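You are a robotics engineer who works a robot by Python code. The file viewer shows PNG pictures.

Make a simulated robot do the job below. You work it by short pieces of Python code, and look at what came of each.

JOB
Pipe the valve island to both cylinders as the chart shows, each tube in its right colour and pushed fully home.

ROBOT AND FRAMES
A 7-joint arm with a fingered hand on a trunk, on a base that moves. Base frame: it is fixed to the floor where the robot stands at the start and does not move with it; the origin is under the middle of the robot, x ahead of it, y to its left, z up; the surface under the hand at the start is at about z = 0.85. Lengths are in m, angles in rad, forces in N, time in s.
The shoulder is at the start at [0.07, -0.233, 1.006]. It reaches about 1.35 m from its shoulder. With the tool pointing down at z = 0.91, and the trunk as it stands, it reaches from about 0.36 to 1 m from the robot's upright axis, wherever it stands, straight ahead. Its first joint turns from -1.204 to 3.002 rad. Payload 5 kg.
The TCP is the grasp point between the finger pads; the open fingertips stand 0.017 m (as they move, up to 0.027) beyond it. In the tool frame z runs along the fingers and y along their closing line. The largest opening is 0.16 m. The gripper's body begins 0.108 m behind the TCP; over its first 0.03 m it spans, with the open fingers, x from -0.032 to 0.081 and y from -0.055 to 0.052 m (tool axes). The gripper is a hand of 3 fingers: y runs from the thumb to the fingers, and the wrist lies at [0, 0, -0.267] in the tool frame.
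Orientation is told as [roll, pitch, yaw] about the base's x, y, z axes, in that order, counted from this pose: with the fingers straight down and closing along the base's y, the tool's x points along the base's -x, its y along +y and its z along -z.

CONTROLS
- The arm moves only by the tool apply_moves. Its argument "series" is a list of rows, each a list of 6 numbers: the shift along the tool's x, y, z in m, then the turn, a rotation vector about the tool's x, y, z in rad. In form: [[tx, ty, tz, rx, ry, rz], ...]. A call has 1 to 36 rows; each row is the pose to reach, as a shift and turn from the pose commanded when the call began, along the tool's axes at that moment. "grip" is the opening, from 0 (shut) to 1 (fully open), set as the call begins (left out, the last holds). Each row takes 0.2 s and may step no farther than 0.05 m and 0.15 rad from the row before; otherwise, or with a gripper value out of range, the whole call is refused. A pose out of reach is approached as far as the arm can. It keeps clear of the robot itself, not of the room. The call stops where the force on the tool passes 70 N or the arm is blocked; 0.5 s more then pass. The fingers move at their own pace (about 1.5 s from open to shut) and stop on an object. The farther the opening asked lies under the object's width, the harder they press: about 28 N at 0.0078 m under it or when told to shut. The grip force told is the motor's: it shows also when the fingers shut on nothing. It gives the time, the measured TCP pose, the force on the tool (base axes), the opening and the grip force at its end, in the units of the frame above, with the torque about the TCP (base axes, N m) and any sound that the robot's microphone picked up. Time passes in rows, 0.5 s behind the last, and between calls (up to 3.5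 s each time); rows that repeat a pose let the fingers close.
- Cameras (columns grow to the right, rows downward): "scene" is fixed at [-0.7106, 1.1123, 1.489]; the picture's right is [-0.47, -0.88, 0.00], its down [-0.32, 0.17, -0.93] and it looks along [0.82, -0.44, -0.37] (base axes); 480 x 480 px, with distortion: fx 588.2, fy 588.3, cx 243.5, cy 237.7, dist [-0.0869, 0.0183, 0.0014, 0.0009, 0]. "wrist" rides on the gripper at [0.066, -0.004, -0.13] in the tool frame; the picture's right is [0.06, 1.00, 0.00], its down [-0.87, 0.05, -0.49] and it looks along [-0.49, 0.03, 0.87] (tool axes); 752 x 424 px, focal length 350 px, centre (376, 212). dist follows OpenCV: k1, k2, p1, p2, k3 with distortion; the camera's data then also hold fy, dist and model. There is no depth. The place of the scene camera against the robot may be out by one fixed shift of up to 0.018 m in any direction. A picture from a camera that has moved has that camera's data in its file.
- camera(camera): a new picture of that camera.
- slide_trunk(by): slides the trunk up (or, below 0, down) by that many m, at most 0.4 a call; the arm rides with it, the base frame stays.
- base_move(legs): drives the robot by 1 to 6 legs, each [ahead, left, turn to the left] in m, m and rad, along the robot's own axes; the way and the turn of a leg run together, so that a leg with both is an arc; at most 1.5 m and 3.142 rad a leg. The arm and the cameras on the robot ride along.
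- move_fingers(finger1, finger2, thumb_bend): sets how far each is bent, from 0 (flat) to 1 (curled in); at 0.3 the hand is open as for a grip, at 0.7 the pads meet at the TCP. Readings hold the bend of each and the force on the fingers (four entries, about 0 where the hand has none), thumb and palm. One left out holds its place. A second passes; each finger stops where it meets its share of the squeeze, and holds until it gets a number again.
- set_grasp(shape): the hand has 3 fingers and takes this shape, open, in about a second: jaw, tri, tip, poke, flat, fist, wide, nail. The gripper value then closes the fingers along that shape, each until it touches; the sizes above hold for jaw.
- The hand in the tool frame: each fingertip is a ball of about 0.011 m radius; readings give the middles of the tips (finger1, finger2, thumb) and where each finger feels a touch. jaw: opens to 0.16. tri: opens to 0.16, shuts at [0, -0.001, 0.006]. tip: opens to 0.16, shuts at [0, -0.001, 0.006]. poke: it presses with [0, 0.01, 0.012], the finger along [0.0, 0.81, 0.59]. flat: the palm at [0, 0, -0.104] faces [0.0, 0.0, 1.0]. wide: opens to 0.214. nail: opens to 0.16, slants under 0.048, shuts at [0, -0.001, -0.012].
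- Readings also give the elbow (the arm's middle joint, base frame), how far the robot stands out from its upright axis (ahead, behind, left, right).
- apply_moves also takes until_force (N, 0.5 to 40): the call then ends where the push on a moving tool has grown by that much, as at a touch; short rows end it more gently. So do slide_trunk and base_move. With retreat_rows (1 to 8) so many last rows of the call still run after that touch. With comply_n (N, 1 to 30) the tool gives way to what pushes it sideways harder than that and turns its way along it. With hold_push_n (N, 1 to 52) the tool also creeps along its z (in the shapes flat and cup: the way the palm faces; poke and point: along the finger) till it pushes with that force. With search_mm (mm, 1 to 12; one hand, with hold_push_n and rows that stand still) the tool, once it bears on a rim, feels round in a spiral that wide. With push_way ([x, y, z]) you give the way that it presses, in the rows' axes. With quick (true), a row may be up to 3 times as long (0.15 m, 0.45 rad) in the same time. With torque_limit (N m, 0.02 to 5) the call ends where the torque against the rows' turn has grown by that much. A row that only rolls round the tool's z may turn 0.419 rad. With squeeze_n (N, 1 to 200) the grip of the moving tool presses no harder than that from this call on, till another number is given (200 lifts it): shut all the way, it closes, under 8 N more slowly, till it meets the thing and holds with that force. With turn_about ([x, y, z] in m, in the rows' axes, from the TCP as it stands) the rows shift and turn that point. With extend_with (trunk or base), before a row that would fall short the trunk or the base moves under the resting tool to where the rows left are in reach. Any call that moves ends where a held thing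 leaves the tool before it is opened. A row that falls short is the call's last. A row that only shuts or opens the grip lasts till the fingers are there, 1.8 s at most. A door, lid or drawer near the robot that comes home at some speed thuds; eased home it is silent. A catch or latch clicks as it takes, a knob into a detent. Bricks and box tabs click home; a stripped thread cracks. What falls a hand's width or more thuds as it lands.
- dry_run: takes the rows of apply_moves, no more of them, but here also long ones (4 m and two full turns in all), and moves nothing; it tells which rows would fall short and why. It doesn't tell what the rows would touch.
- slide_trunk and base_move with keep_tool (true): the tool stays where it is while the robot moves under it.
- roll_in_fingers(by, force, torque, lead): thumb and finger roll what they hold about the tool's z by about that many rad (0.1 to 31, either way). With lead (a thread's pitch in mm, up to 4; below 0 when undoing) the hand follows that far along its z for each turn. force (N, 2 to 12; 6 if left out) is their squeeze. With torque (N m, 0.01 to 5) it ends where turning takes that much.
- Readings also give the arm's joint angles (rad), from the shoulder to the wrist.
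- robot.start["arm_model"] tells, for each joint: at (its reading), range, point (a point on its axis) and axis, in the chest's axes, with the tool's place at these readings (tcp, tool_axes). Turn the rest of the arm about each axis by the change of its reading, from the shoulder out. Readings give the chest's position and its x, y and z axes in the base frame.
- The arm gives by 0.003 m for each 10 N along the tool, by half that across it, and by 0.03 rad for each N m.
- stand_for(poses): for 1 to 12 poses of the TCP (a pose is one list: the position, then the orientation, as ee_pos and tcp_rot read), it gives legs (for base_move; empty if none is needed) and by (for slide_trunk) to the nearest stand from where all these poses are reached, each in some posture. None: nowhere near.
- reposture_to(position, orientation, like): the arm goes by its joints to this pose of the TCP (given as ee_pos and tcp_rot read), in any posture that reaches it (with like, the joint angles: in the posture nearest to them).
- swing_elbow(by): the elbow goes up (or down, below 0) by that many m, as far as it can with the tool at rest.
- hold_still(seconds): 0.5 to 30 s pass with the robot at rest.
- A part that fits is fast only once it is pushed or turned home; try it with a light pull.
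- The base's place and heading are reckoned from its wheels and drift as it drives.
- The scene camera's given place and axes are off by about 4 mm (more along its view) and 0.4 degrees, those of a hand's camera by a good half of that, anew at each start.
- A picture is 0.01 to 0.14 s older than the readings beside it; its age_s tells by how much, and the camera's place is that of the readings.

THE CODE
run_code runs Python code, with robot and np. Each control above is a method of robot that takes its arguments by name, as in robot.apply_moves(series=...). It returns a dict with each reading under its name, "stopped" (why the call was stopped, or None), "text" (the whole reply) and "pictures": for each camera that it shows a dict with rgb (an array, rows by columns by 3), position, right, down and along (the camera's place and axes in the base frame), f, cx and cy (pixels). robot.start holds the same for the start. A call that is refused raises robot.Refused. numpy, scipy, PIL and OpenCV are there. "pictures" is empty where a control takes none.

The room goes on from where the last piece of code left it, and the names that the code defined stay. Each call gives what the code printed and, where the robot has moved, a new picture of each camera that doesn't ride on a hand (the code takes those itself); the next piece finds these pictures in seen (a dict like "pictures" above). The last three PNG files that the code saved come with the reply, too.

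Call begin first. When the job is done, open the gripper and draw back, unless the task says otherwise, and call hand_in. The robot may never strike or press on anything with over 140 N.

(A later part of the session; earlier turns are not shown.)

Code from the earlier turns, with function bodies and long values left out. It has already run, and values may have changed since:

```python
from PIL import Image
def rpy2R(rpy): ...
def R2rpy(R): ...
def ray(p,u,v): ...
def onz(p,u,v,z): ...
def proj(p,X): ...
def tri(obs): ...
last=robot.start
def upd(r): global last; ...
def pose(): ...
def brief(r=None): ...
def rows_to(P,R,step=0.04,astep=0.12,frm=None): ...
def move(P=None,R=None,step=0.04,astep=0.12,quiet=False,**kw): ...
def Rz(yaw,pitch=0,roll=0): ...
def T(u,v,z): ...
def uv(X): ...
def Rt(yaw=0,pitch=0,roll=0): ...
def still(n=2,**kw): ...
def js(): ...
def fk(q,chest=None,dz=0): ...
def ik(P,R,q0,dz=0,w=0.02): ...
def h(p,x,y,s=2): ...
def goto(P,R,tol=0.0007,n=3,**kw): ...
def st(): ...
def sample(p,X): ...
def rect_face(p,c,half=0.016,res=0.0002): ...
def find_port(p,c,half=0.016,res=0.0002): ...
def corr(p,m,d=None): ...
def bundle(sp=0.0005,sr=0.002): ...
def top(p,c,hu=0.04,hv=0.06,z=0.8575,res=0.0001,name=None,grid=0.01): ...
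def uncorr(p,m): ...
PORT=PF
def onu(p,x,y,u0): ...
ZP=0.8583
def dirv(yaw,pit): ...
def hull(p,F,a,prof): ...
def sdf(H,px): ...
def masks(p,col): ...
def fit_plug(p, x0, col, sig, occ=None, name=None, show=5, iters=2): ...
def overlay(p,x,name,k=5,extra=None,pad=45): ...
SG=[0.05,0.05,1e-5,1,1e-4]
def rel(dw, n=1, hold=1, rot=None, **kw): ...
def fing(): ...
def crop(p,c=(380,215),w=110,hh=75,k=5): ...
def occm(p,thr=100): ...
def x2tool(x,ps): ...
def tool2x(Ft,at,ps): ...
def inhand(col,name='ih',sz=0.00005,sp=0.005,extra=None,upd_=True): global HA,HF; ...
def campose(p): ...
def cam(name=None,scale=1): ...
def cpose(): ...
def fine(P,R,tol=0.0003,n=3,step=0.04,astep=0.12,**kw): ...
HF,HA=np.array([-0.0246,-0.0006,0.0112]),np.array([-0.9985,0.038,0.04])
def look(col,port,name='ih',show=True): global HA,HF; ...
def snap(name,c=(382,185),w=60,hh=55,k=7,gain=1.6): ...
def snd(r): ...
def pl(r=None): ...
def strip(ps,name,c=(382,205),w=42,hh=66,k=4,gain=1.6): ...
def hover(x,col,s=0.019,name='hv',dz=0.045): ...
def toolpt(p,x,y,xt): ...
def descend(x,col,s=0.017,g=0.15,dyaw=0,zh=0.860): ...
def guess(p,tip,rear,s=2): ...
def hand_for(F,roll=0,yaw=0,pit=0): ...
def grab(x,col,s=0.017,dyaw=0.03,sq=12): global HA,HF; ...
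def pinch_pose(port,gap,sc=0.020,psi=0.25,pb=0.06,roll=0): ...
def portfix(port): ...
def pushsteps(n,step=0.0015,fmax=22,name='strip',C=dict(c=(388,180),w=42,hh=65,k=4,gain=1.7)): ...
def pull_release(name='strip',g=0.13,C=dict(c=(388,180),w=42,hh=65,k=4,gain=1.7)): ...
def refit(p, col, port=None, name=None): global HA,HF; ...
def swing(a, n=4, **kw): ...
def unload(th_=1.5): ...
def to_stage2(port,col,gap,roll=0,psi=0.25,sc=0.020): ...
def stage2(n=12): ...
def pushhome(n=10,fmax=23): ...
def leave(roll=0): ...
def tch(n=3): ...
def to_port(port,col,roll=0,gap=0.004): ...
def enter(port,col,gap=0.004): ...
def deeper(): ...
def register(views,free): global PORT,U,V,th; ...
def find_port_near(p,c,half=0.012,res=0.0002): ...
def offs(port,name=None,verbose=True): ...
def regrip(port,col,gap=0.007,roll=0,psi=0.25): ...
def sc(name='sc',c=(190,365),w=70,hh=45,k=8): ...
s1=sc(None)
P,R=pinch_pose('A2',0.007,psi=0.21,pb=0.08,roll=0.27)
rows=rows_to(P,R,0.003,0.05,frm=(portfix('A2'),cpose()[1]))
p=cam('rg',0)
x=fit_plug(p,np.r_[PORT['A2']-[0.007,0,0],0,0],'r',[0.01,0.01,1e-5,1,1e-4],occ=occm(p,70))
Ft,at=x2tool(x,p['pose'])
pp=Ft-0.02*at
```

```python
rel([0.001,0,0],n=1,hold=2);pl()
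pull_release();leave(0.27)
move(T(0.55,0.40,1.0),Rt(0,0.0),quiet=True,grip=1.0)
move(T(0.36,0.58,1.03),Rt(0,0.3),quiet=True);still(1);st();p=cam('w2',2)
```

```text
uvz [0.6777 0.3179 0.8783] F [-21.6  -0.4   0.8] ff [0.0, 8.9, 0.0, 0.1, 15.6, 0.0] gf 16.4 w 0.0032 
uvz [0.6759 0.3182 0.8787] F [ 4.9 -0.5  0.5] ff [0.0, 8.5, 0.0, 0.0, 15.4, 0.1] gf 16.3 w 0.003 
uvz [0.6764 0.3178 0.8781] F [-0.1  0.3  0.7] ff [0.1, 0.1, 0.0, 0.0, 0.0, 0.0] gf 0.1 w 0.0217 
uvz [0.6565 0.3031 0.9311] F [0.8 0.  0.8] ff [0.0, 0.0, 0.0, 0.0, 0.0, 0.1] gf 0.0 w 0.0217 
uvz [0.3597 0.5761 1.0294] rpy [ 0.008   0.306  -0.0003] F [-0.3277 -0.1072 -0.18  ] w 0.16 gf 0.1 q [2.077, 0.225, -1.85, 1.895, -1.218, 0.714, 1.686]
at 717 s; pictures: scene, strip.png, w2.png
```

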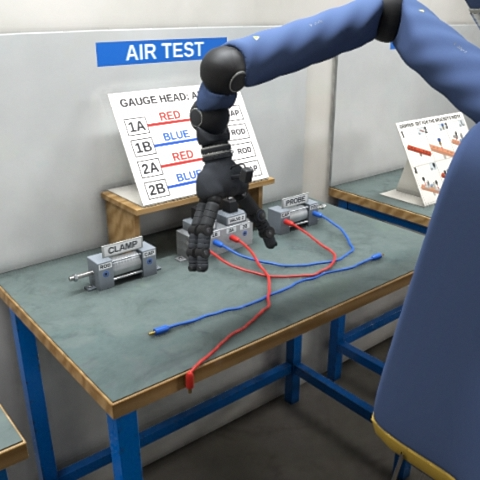

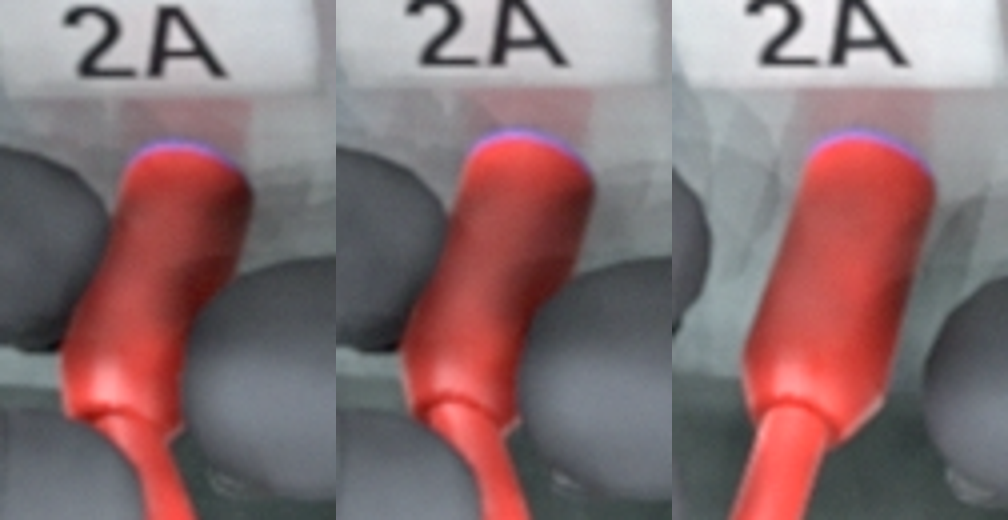

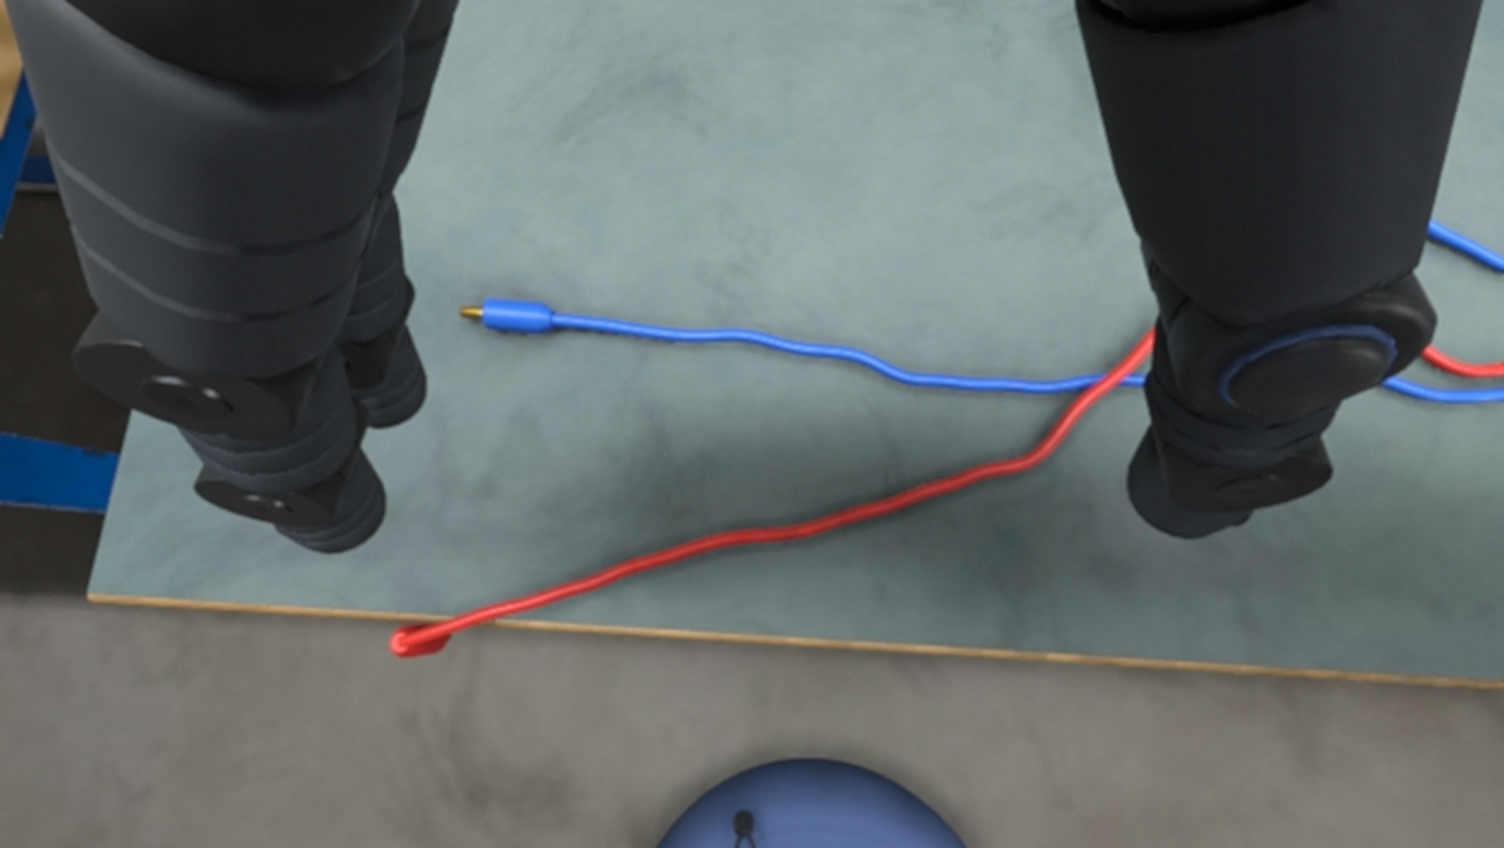

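```python
for q in [(402,641),(520,604),(620,572),(720,541),(800,529),(1030,460),(500,622),(1000,658)]: print(q,uv(onz(*h(p,*q),0.854)))
XB2L=fit_plug(p,guess(p,(461,312),(553,319)),'b',SG,occ=occm(p,80));print(XB2L)
a=uv(onz(*h(p,620,572),0.854));b=uv(onz(*h(p,720,541),0.854));g=0.35*a+0.65*b;yw=np.arctan2(*(a-b)[1::-1]);print(g,yw)
move(T(g[0],g[1],0.95),Rt(yw),quiet=True,grip=0.13)
move(T(g[0],g[1],0.875),Rt(yw),quiet=True,step=0.02);still(2);st();p=cam('w',2)
```

```text
(402, 641) [0.2949 0.7364 0.854 ]
(520, 604) [0.3137 0.6856 0.854 ]
(620, 572) [0.3302 0.642  0.854 ]
(720, 541) [0.3464 0.5979 0.854 ]
(800, 529) [0.3537 0.5621 0.854 ]
(1030, 460) [0.3907 0.4583 0.854 ]
(500, 622) [0.3055 0.6936 0.854 ]
(1000, 658) [0.3031 0.4734 0.854 ]
[ 0.4483  0.7165  0.8583  1.5155 -0.    ]
[0.3407 0.6134 0.854 ] 1.9227964338115535
uvz [0.3388 0.6115 0.875 ] rpy [-0.003   0.004   1.9187] F [0.2376 0.1662 0.    ] w 0.0203 gf 0.0 q [2.096, 0.044, -2.086, 2.077, -0.911, 0.236, 0.056]
at 727 s; pictures: scene, w.png
```

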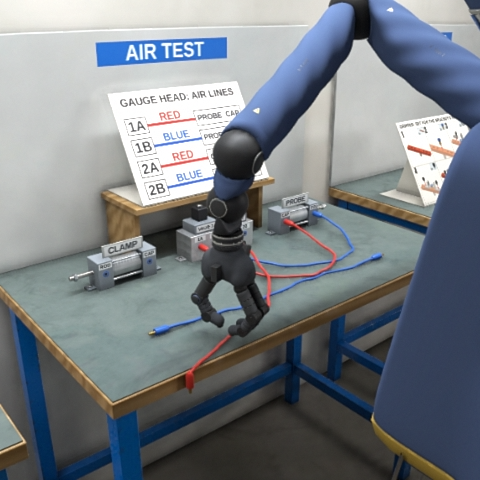

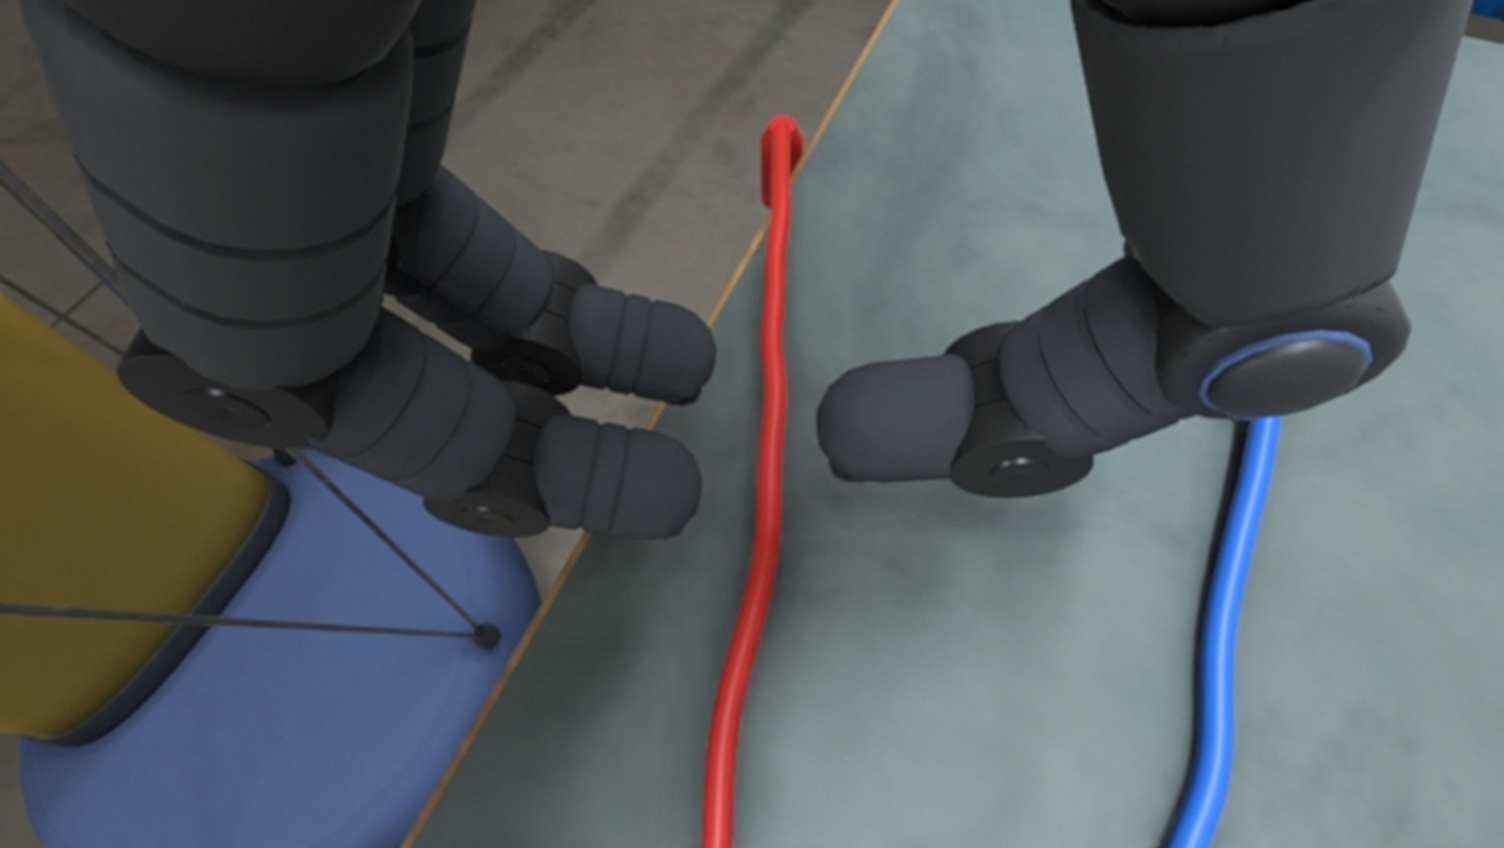

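```python
rel([0.002,0,-0.019],n=4,hold=1)
r=rel([0,0,-0.012],n=15,hold=0,until_force=2.0);pl()
still(7,grip=0.0,squeeze_n=5,hold_push_n=3);pl();fing();a=cam()
rel([0,0,0.008],n=2,hold=1);pl();b=cam()
rel([0,0,0.024],n=4,hold=1);pl();fing();c=cam('w',1)
strip([a,b,c],'strip',c=(382,195),w=60,hh=75,k=4,gain=1.3)
```

```text
uvz [0.343  0.6124 0.8488] F [-0.3 -0.   0.4] ff [0.0, 0.6, 0.0, 0.1, 0.0, 0.1] gf 0.0 w 0.0204 stopped in row 14: the force on the tool changed by as much as was asked; the commanded pose now lies on the row's line, as far along as the tool got
uvz [0.3439 0.6123 0.8496] F [-0.6  0.2  3.3] ff [0.8, 1.5, 0.1, 0.0, 0.6, 0.0] gf 4.8 w 0.0 
tips [[0.0152, 0.0079, -0.0106], [-0.0153, 0.0073, -0.0098], [-0.0007, -0.0135, -0.0125]] ff [0.8, 1.5, 0.1, 0.0, 0.6, 0.0] bend [0.75, 0.75, 0.61] w 0.0 gf 4.8
uvz [0.3426 0.6128 0.8556] F [-0.2  0.5  0. ] ff [0.1, 0.0, 0.0, 0.1, 0.0, 0.0] gf 5.1 w 0.0 
uvz [0.3429 0.6124 0.8793] F [-1.3  0.3 -0.7] ff [0.1, 0.1, 0.0, 0.0, 0.0, 0.1] gf 5.2 w 0.0 
tips [[0.0152, 0.0079, -0.0106], [-0.0153, 0.0073, -0.0098], [-0.0007, -0.0135, -0.0125]] ff [0.1, 0.1, 0.0, 0.0, 0.0, 0.1] bend [0.75, 0.75, 0.61] w 0.0 gf 5.2
at 737 s; pictures: scene, w.png, strip.png
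```

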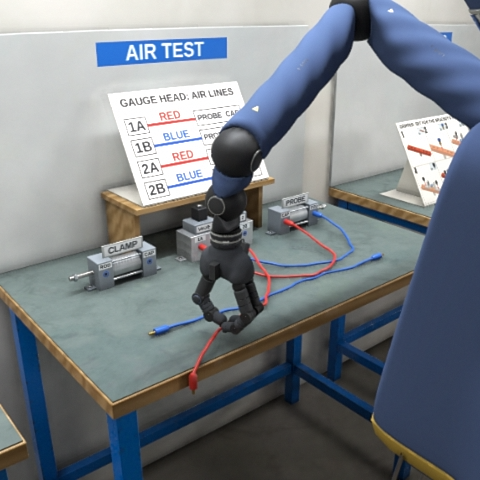

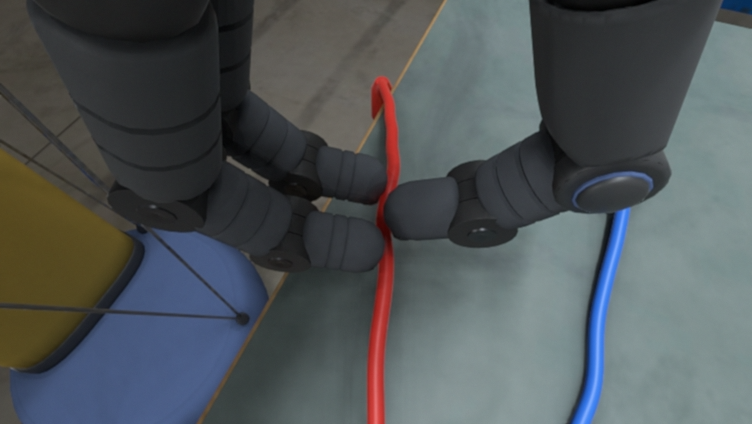

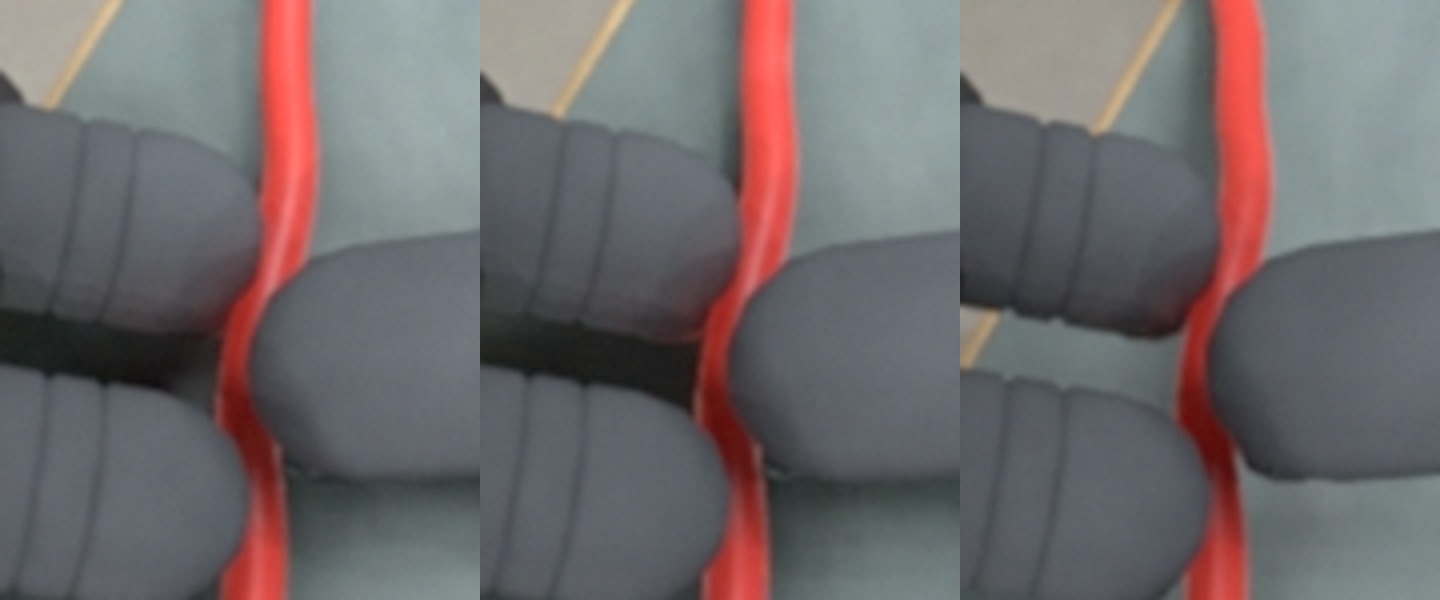

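```python
move(T(0.35,0.612,1.0),Rt(yw),quiet=True,step=0.015);pl();s1=sc(None,c=(200,310),w=90,hh=70,k=5)
move(T(0.56,0.62,1.0),Rt(1.3),quiet=True,step=0.015,astep=0.06);still(3);pl();s2=sc(None,c=(180,270),w=90,hh=70,k=5)
Image.fromarray(np.hstack([np.array(s1),np.array(s2)])).save('sc.png');p=cam('w',1)
```

```text
uvz [0.3493 0.6121 1.001 ] F [-0.1 -0.9 -0.2] ff [0.0, 0.0, 0.0, 0.1, 0.0, 0.1] gf 5.2 w 0.0 
uvz [0.5601 0.6201 1.0003] F [ 0.1  0.4 -0.8] ff [0.1, 0.0, 0.1, 0.1, 0.0, 0.0] gf 4.9 w 0.0
at 746 s; pictures: scene, sc.png, w.png
```

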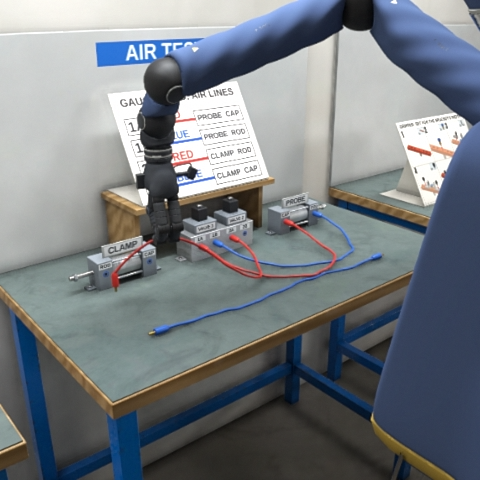

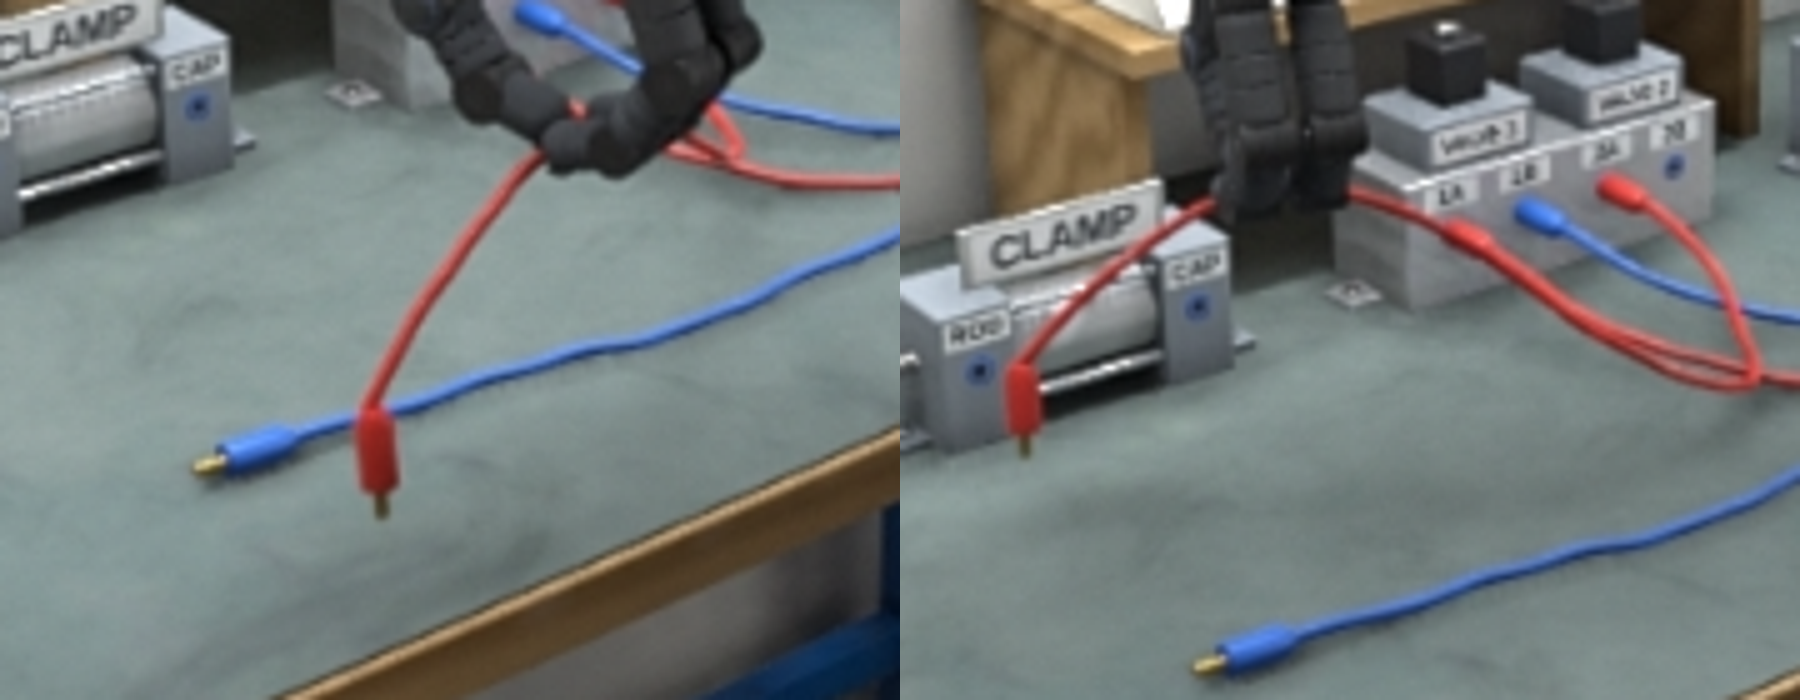

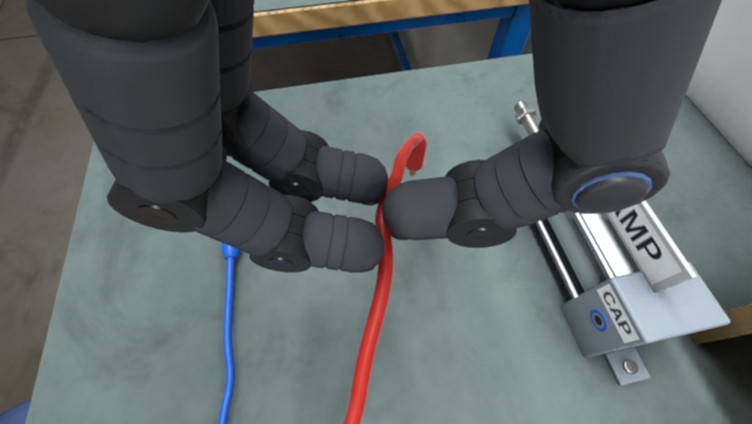

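```python
move(T(0.55,0.635,0.96),Rt(1.35),quiet=True,step=0.01)
move(T(0.54,0.59,0.915),Rt(1.35),quiet=True,step=0.008)
move(T(0.532,0.56,0.862),Rt(1.35),quiet=True,step=0.008);pl();a=cam()
r=rel([0,0,-0.012],n=6,hold=0,until_force=2.0)
still(4,grip=0.15);rel([0,0,0.06],n=4,hold=0)
move(T(0.55,0.66,0.93),Rt(1.35),quiet=True);still(2);p=cam('w',2)
```

```text
uvz [0.532  0.5591 0.8626] F [ 1.2  0.2 -0.1] ff [0.0, 0.1, 0.1, 0.0, 0.0, 0.0] gf 5.2 w 0.0
at 758 s; pictures: scene, w.png
```

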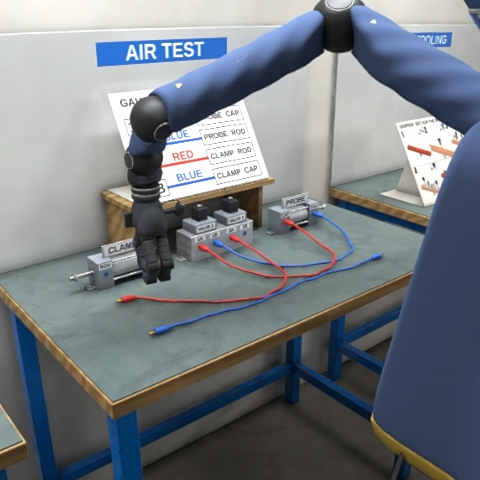

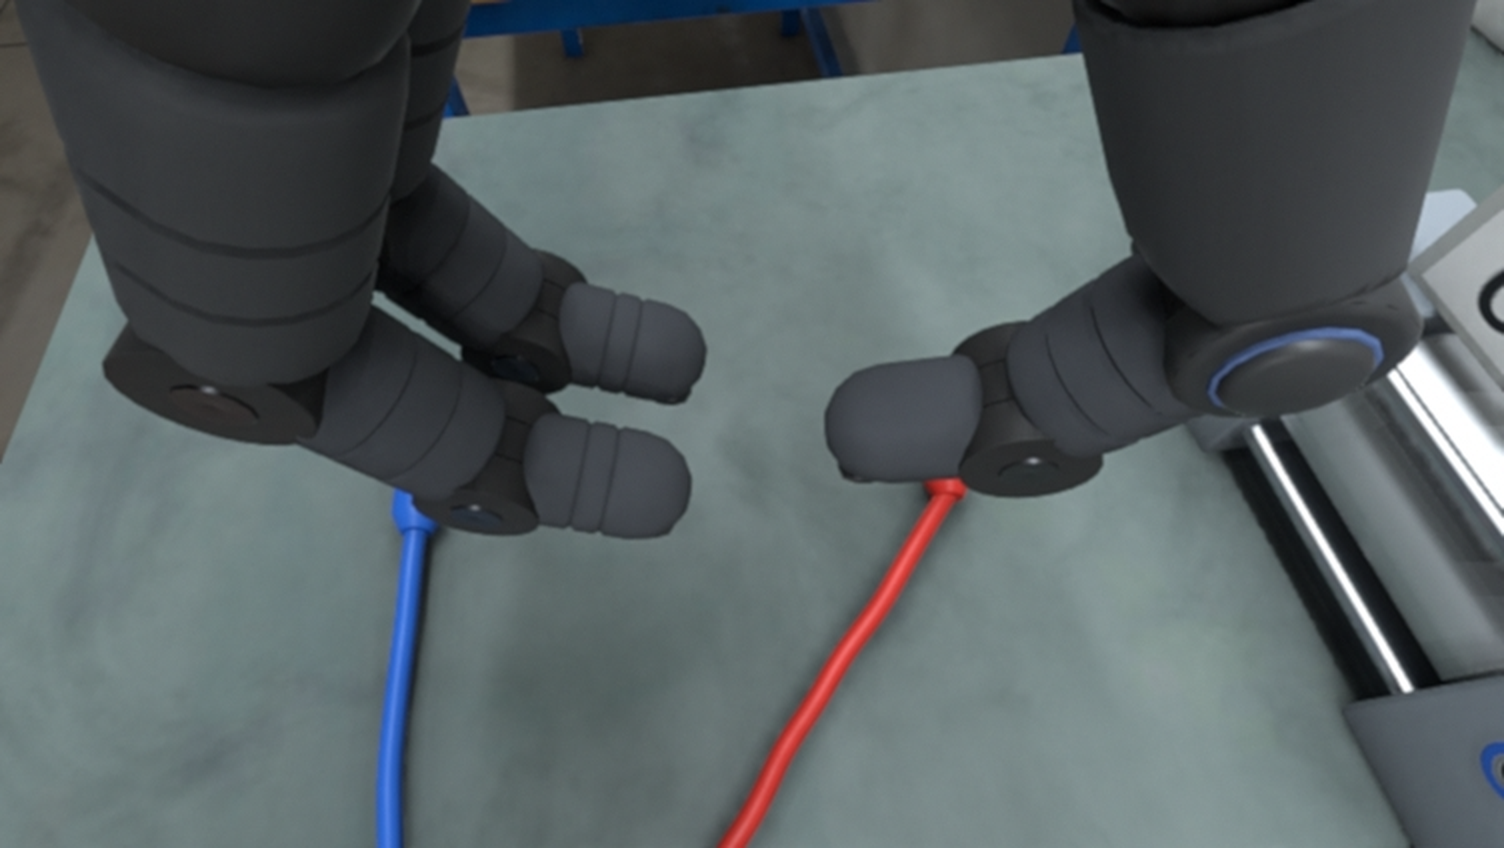

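```python
b=uv(onz(*h(p,945,495),ZP));print(b)
x=np.r_[b+0.032*uv(dirv(1.5,0)),1.5,0]
x=hover(x,'r',s=0.018,dz=0.075);st();p=cam('w',1)
G=x[:3]-0.018*uv(dirv(x[3],0));print('thumb reach u',G[0]+0.082*np.sin(x[3])+0.016*abs(np.cos(x[3])))
```

```text
[0.6105 0.6707 0.8583]
plug [ 0.6171  0.7005  0.8583  1.3858 -0.    ]
uvz [0.6095 0.6843 0.9347] rpy [ 0.002  -0.006   1.5007] F [-0.2518 -0.3878  0.16  ] w 0.0225 gf 0.0 q [2.042, -0.113, -2.182, 1.344, -1.007, 0.595, -0.019]
thumb reach u 0.6972911468787214
at 760 s; pictures: scene, hv.png, w.png
```

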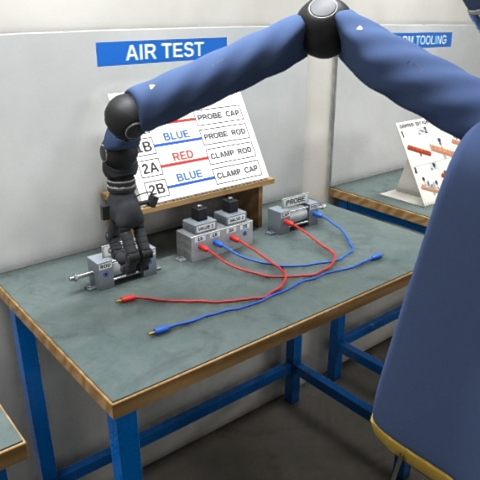

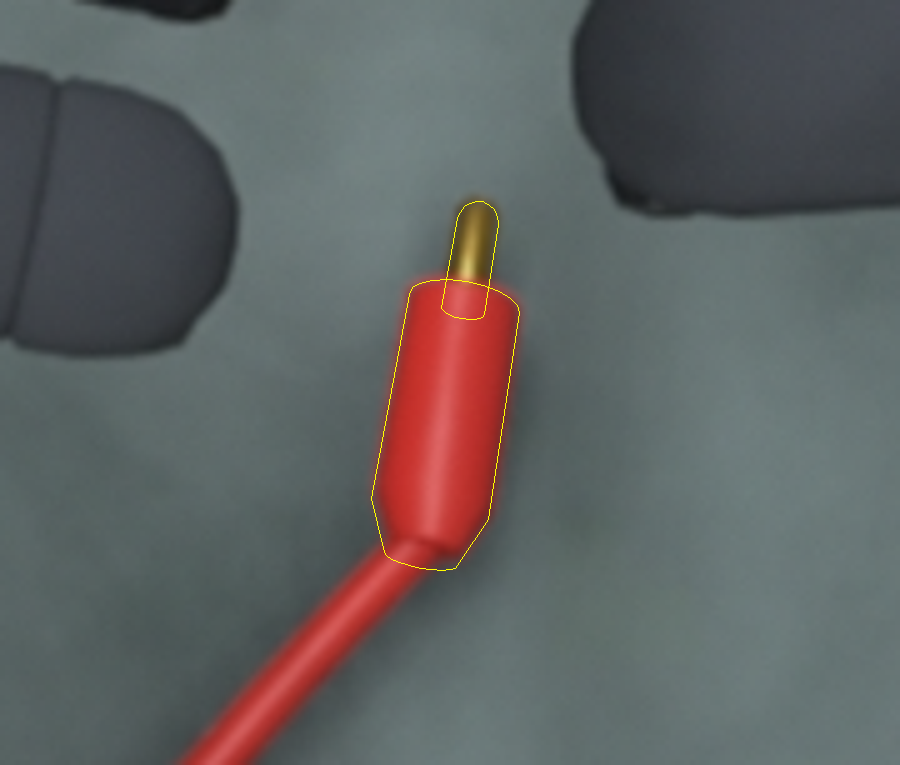

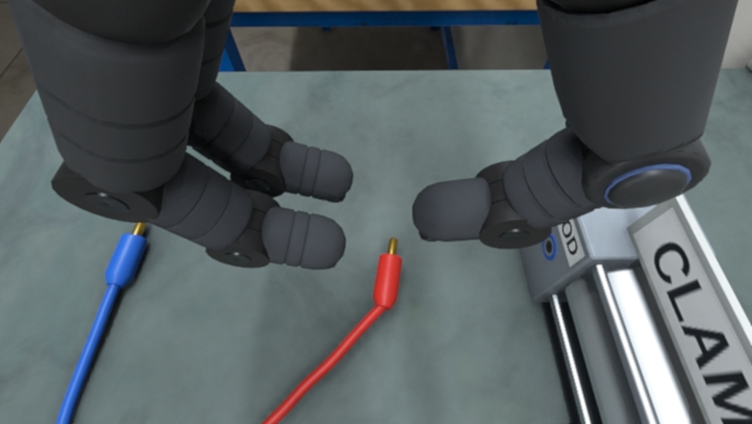

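```python
G=T(*x[:3])-0.018*dirv(x[3],0);G[2]=0.925;move(G,Rt(x[3]+0.03),quiet=True);still(1)
G[2]=0.875;r=move(G,Rt(x[3]+0.03),quiet=True,step=0.004,until_force=4);pl()
if not r['stopped']:
    x=grab(x,'r',s=0.018,sq=6);HM=HF-0.015*HA
    rel([-0.015,0,0.035],n=4,hold=0)
    move(T(0.60,0.69,0.895),Rt(0.6),step=0.02,astep=0.1,quiet=True);pl()
    to_port('CR','r');st()
```

```text
uvz [0.6145 0.6817 0.8765] F [-0.2 -0.2  0.2] ff [0.0, 0.1, 0.0, 0.0, 0.0, 0.0] gf 0.1 w 0.0225 
corr [ 1.1021  1.5624  2.3246 -3.0093 -5.8027 12.9548]
corr [ -0.2178  -0.4296   0.4024   5.7566   2.405  -10.8863]
uvz [0.6132 0.683  0.8488] F [-0.1 -0.3  1.4] ff [0.0, 0.1, 0.0, 0.0, 1.4, 0.0] gf 0.1 w 0.0243 
tool F [-18.3341  -0.8533  -8.8417]
uvz [0.6133 0.6831 0.8487] F [-0.1 -0.2  3. ] ff [3.0, 1.9, 0.1, 0.0, 6.5, 0.1] gf 5.5 w 0.0082 
on bench [-18.5008   0.2593  -8.9718] [-0.9893  0.146   0.0007]
uvz [0.6144 0.6817 0.8543] F [ 0.2 -0.  -0.2] ff [2.6, 0.7, 0.0, 0.0, 3.6, 0.0] gf 4.0 w 0.0064 
tips [[0.0148, 0.0093, -0.0111], [-0.015, 0.0142, -0.0124], [0.0005, -0.0181, -0.0138]] ff [2.6, 0.7, 0.0, 0.0, 3.6, 0.0] bend [0.75, 0.73, 0.58] w 0.0064 gf 4.0
[[0.0104, 0.0008, -0.0074], [-0.0171, 0.0056, -0.0048], [0.0013, -0.009, -0.009]]
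plug x [0.6161 0.6984 0.8641 1.4904 0.001 ] | tool F [-15.8532  -0.3661  -9.0061] yaw 0.092 pitch -0.000
uvz [0.6    0.6907 0.894 ] F [-0.4  0.5 -1.1] ff [3.4, 1.9, 0.0, 0.0, 5.3, 0.0] gf 4.5 w 0.0039 
uvz [0.654  0.6957 0.8805] F [-0.5  0.3 -0.2] ff [3.6, 1.6, 0.0, 0.0, 5.0, 0.1] gf 3.6 w 0.003 
[[0.0104, 0.0004, -0.0052], [-0.0173, 0.0054, -0.003], [0.0021, -0.009, -0.0057]]
q 0.93/0.86 [ 0.  -0.9] tip-port mm [-19.9   1.    0.4] axis [ 1.     0.001 -0.002]
mid [-1.079  -3.23   -9.1154] yaw 0.138 pitch -0.021 tip [-29.7953   0.7697  -8.4992]
uvz [0.654  0.6957 0.8805] rpy [ 0.001   0.     -0.0903] F [-0.4505  0.295  -0.2   ] w 0.003 gf 3.6 q [1.838, -0.133, -2.03, 1.11, -1.234, 0.45, 1.347]
at 782 s; pictures: scene, ih.png, rf.png, w.png
```

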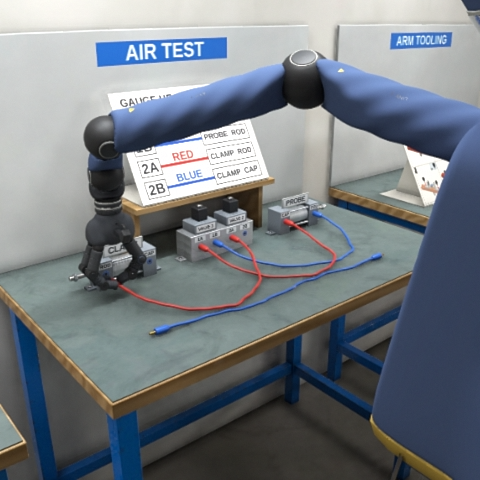

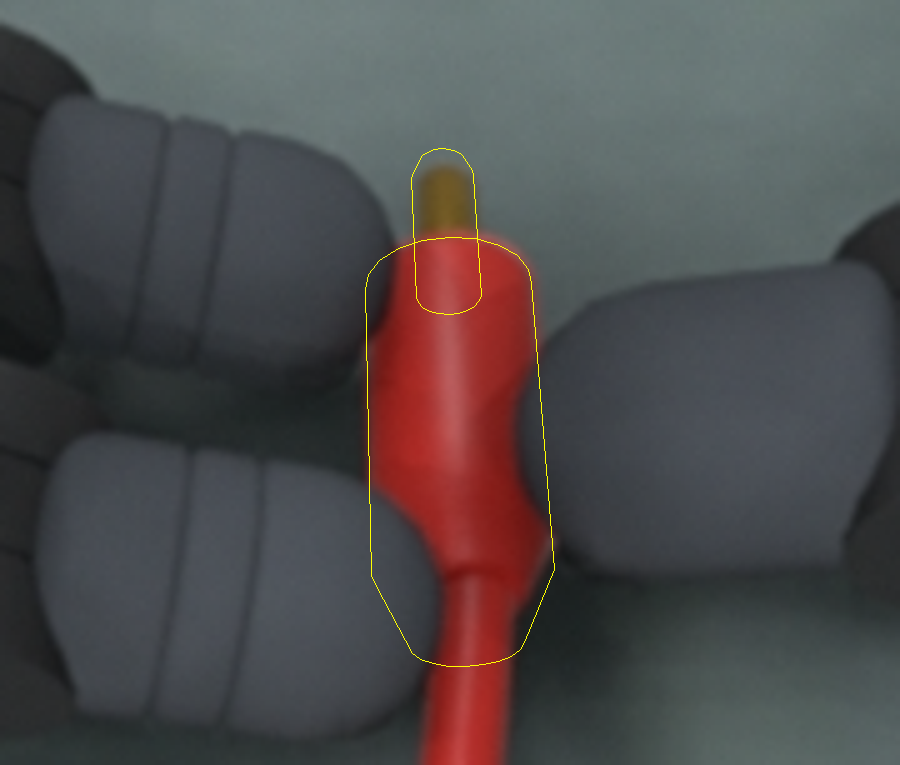

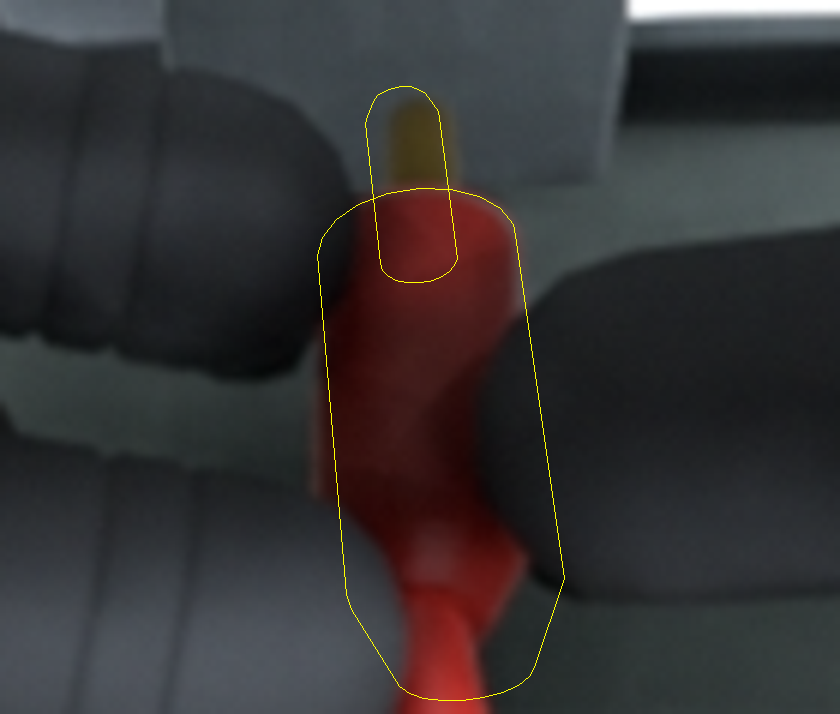

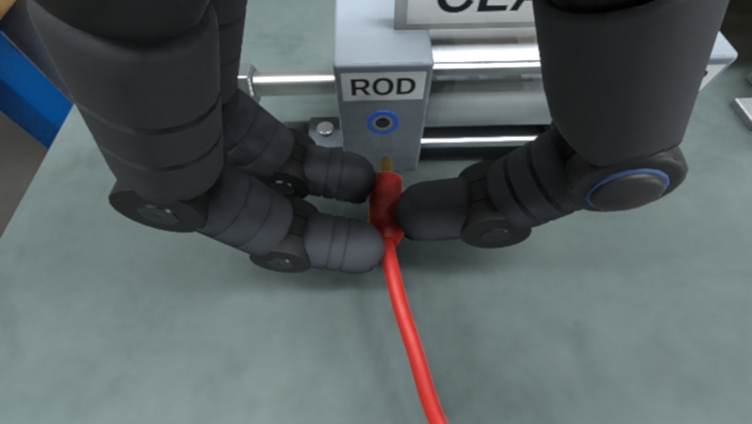

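```python
move(T(0.62,0.69,0.868),Rt(0.3),step=0.015,astep=0.13,quiet=True)
move(T(0.585,0.68,0.862),Rt(0.9),step=0.015,astep=0.15,quiet=True);pl()
r=rel([0,0,-0.013],n=8,hold=0,until_force=2.0);pl()
still(4,grip=0.15);rel([0,0,0.04],n=3,hold=3);p=cam('w',2)
```

```text
uvz [0.5837 0.6784 0.8616] F [-0.1 -1.   0.2] ff [3.4, 1.4, 0.0, 0.0, 5.3, 0.1] gf 4.5 w 0.0029 
uvz [0.5846 0.6791 0.8544] F [0.2 0.8 0.7] ff [3.1, 2.0, 0.0, 0.0, 6.8, 0.0] gf 4.6 w 0.0027 stopped in row 7: the force on the tool changed by as much as was asked; the commanded pose now lies on the row's line, as far along as the tool got
at 789 s; pictures: scene, w.png
```

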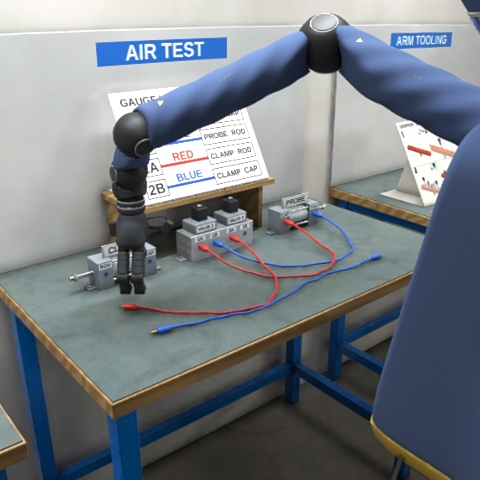

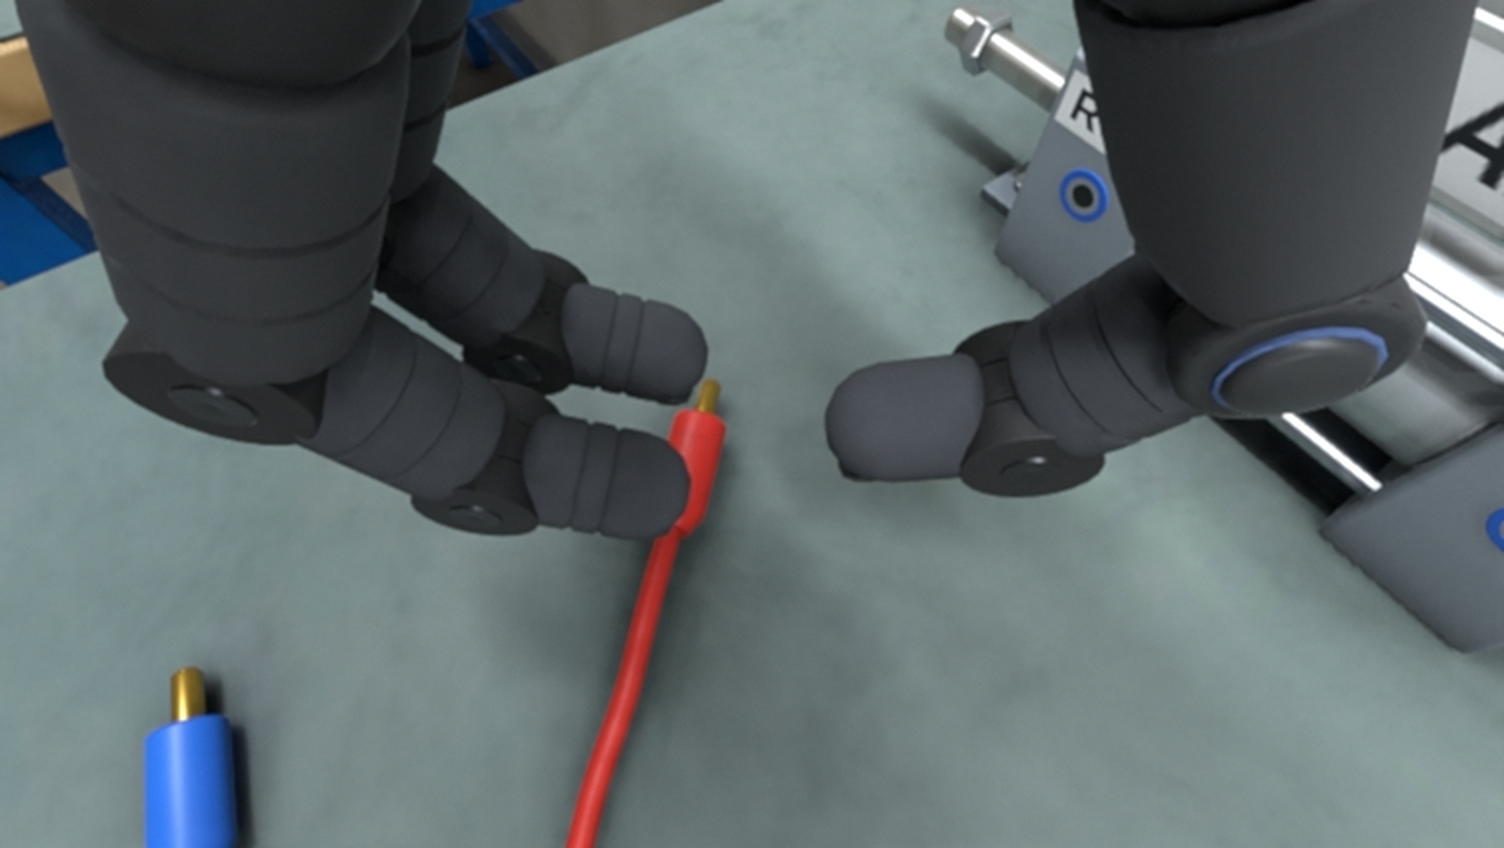

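```python
x=guess(p,(711,380),(678,532))
x=hover(x,'r',s=0.018,dz=0.035)
x=grab(x,'r',s=0.018,sq=6);HM=HF-0.015*HA
def good(): return -0.14<np.arctan2(HA[1],-HA[0])<-0.03 and last['gripper_width']>0.0066 and HF[0]<-0.0172
print('good',good())
if good():
    rel([0,0,0.03],n=3,hold=0)
    to_port('CR','r');st()
```

```text
plug [ 0.5854  0.7113  0.8583  0.763  -0.    ]
corr [ 2.2406  1.3531  2.1837  4.1859  3.7287 -1.3125]
corr [ 1.2354  0.0995 -1.2155 -3.8083  4.3187 -0.4806]
uvz [0.5704 0.6986 0.8487] F [-0.1 -0.5  0.8] ff [0.1, 1.1, 0.0, 0.0, 0.0, 0.1] gf 0.1 w 0.0244 
tool F [-18.6584  -2.2314  -9.8886]
uvz [0.5708 0.6982 0.8491] F [-0.3 -0.1  2.8] ff [1.2, 3.2, 0.1, 0.1, 5.3, 0.1] gf 4.2 w 0.0089 
on bench [-19.0071  -2.1817  -9.8508] [-0.9977 -0.067  -0.0028]
uvz [0.5691 0.6967 0.8559] F [-0.3  0.4 -0.4] ff [1.5, 2.7, 0.0, 0.0, 4.6, 0.0] gf 5.9 w 0.0084 
tips [[0.0151, 0.0132, -0.0122], [-0.0152, 0.0137, -0.0132], [0.0, -0.0175, -0.0147]] ff [1.5, 2.7, 0.0, 0.0, 4.6, 0.0] bend [0.73, 0.73, 0.58] w 0.0084 gf 5.9
[[0.0117, 0.0044, -0.0102], [-0.0151, 0.0051, -0.0111], [-0.0016, -0.008, -0.009]]
plug x [ 0.5844  0.7094  0.8643  0.7145 -0.003 ] | tool F [-19.4732  -2.124   -9.0032] yaw -0.073 pitch 0.003
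good True
uvz [0.6502 0.6946 0.8796] F [0.1 0.2 1. ] ff [1.5, 2.9, 0.0, 0.1, 4.4, 0.0] gf 5.6 w 0.0083 
[[0.0127, 0.0039, -0.0091], [-0.0146, 0.0055, -0.0104], [-0.0015, -0.0079, -0.0095]]
q 0.93/0.86 [ 0.5 -1.2] tip-port mm [-20.4  -0.5  -0.7] axis [ 1.     0.002 -0.003]
mid [-4.5765 -0.9692 -9.0095] yaw -0.072 pitch -0.011 tip [-33.4994  -3.0583  -8.685 ]
uvz [0.6502 0.6946 0.8796] rpy [0.001  0.004  0.0757] F [0.1376 0.1762 1.    ] w 0.0083 gf 5.6 q [1.845, -0.126, -2.04, 1.131, -1.222, 0.457, 1.196]
at 806 s; pictures: scene, ih.png, rf.png, w.png
```

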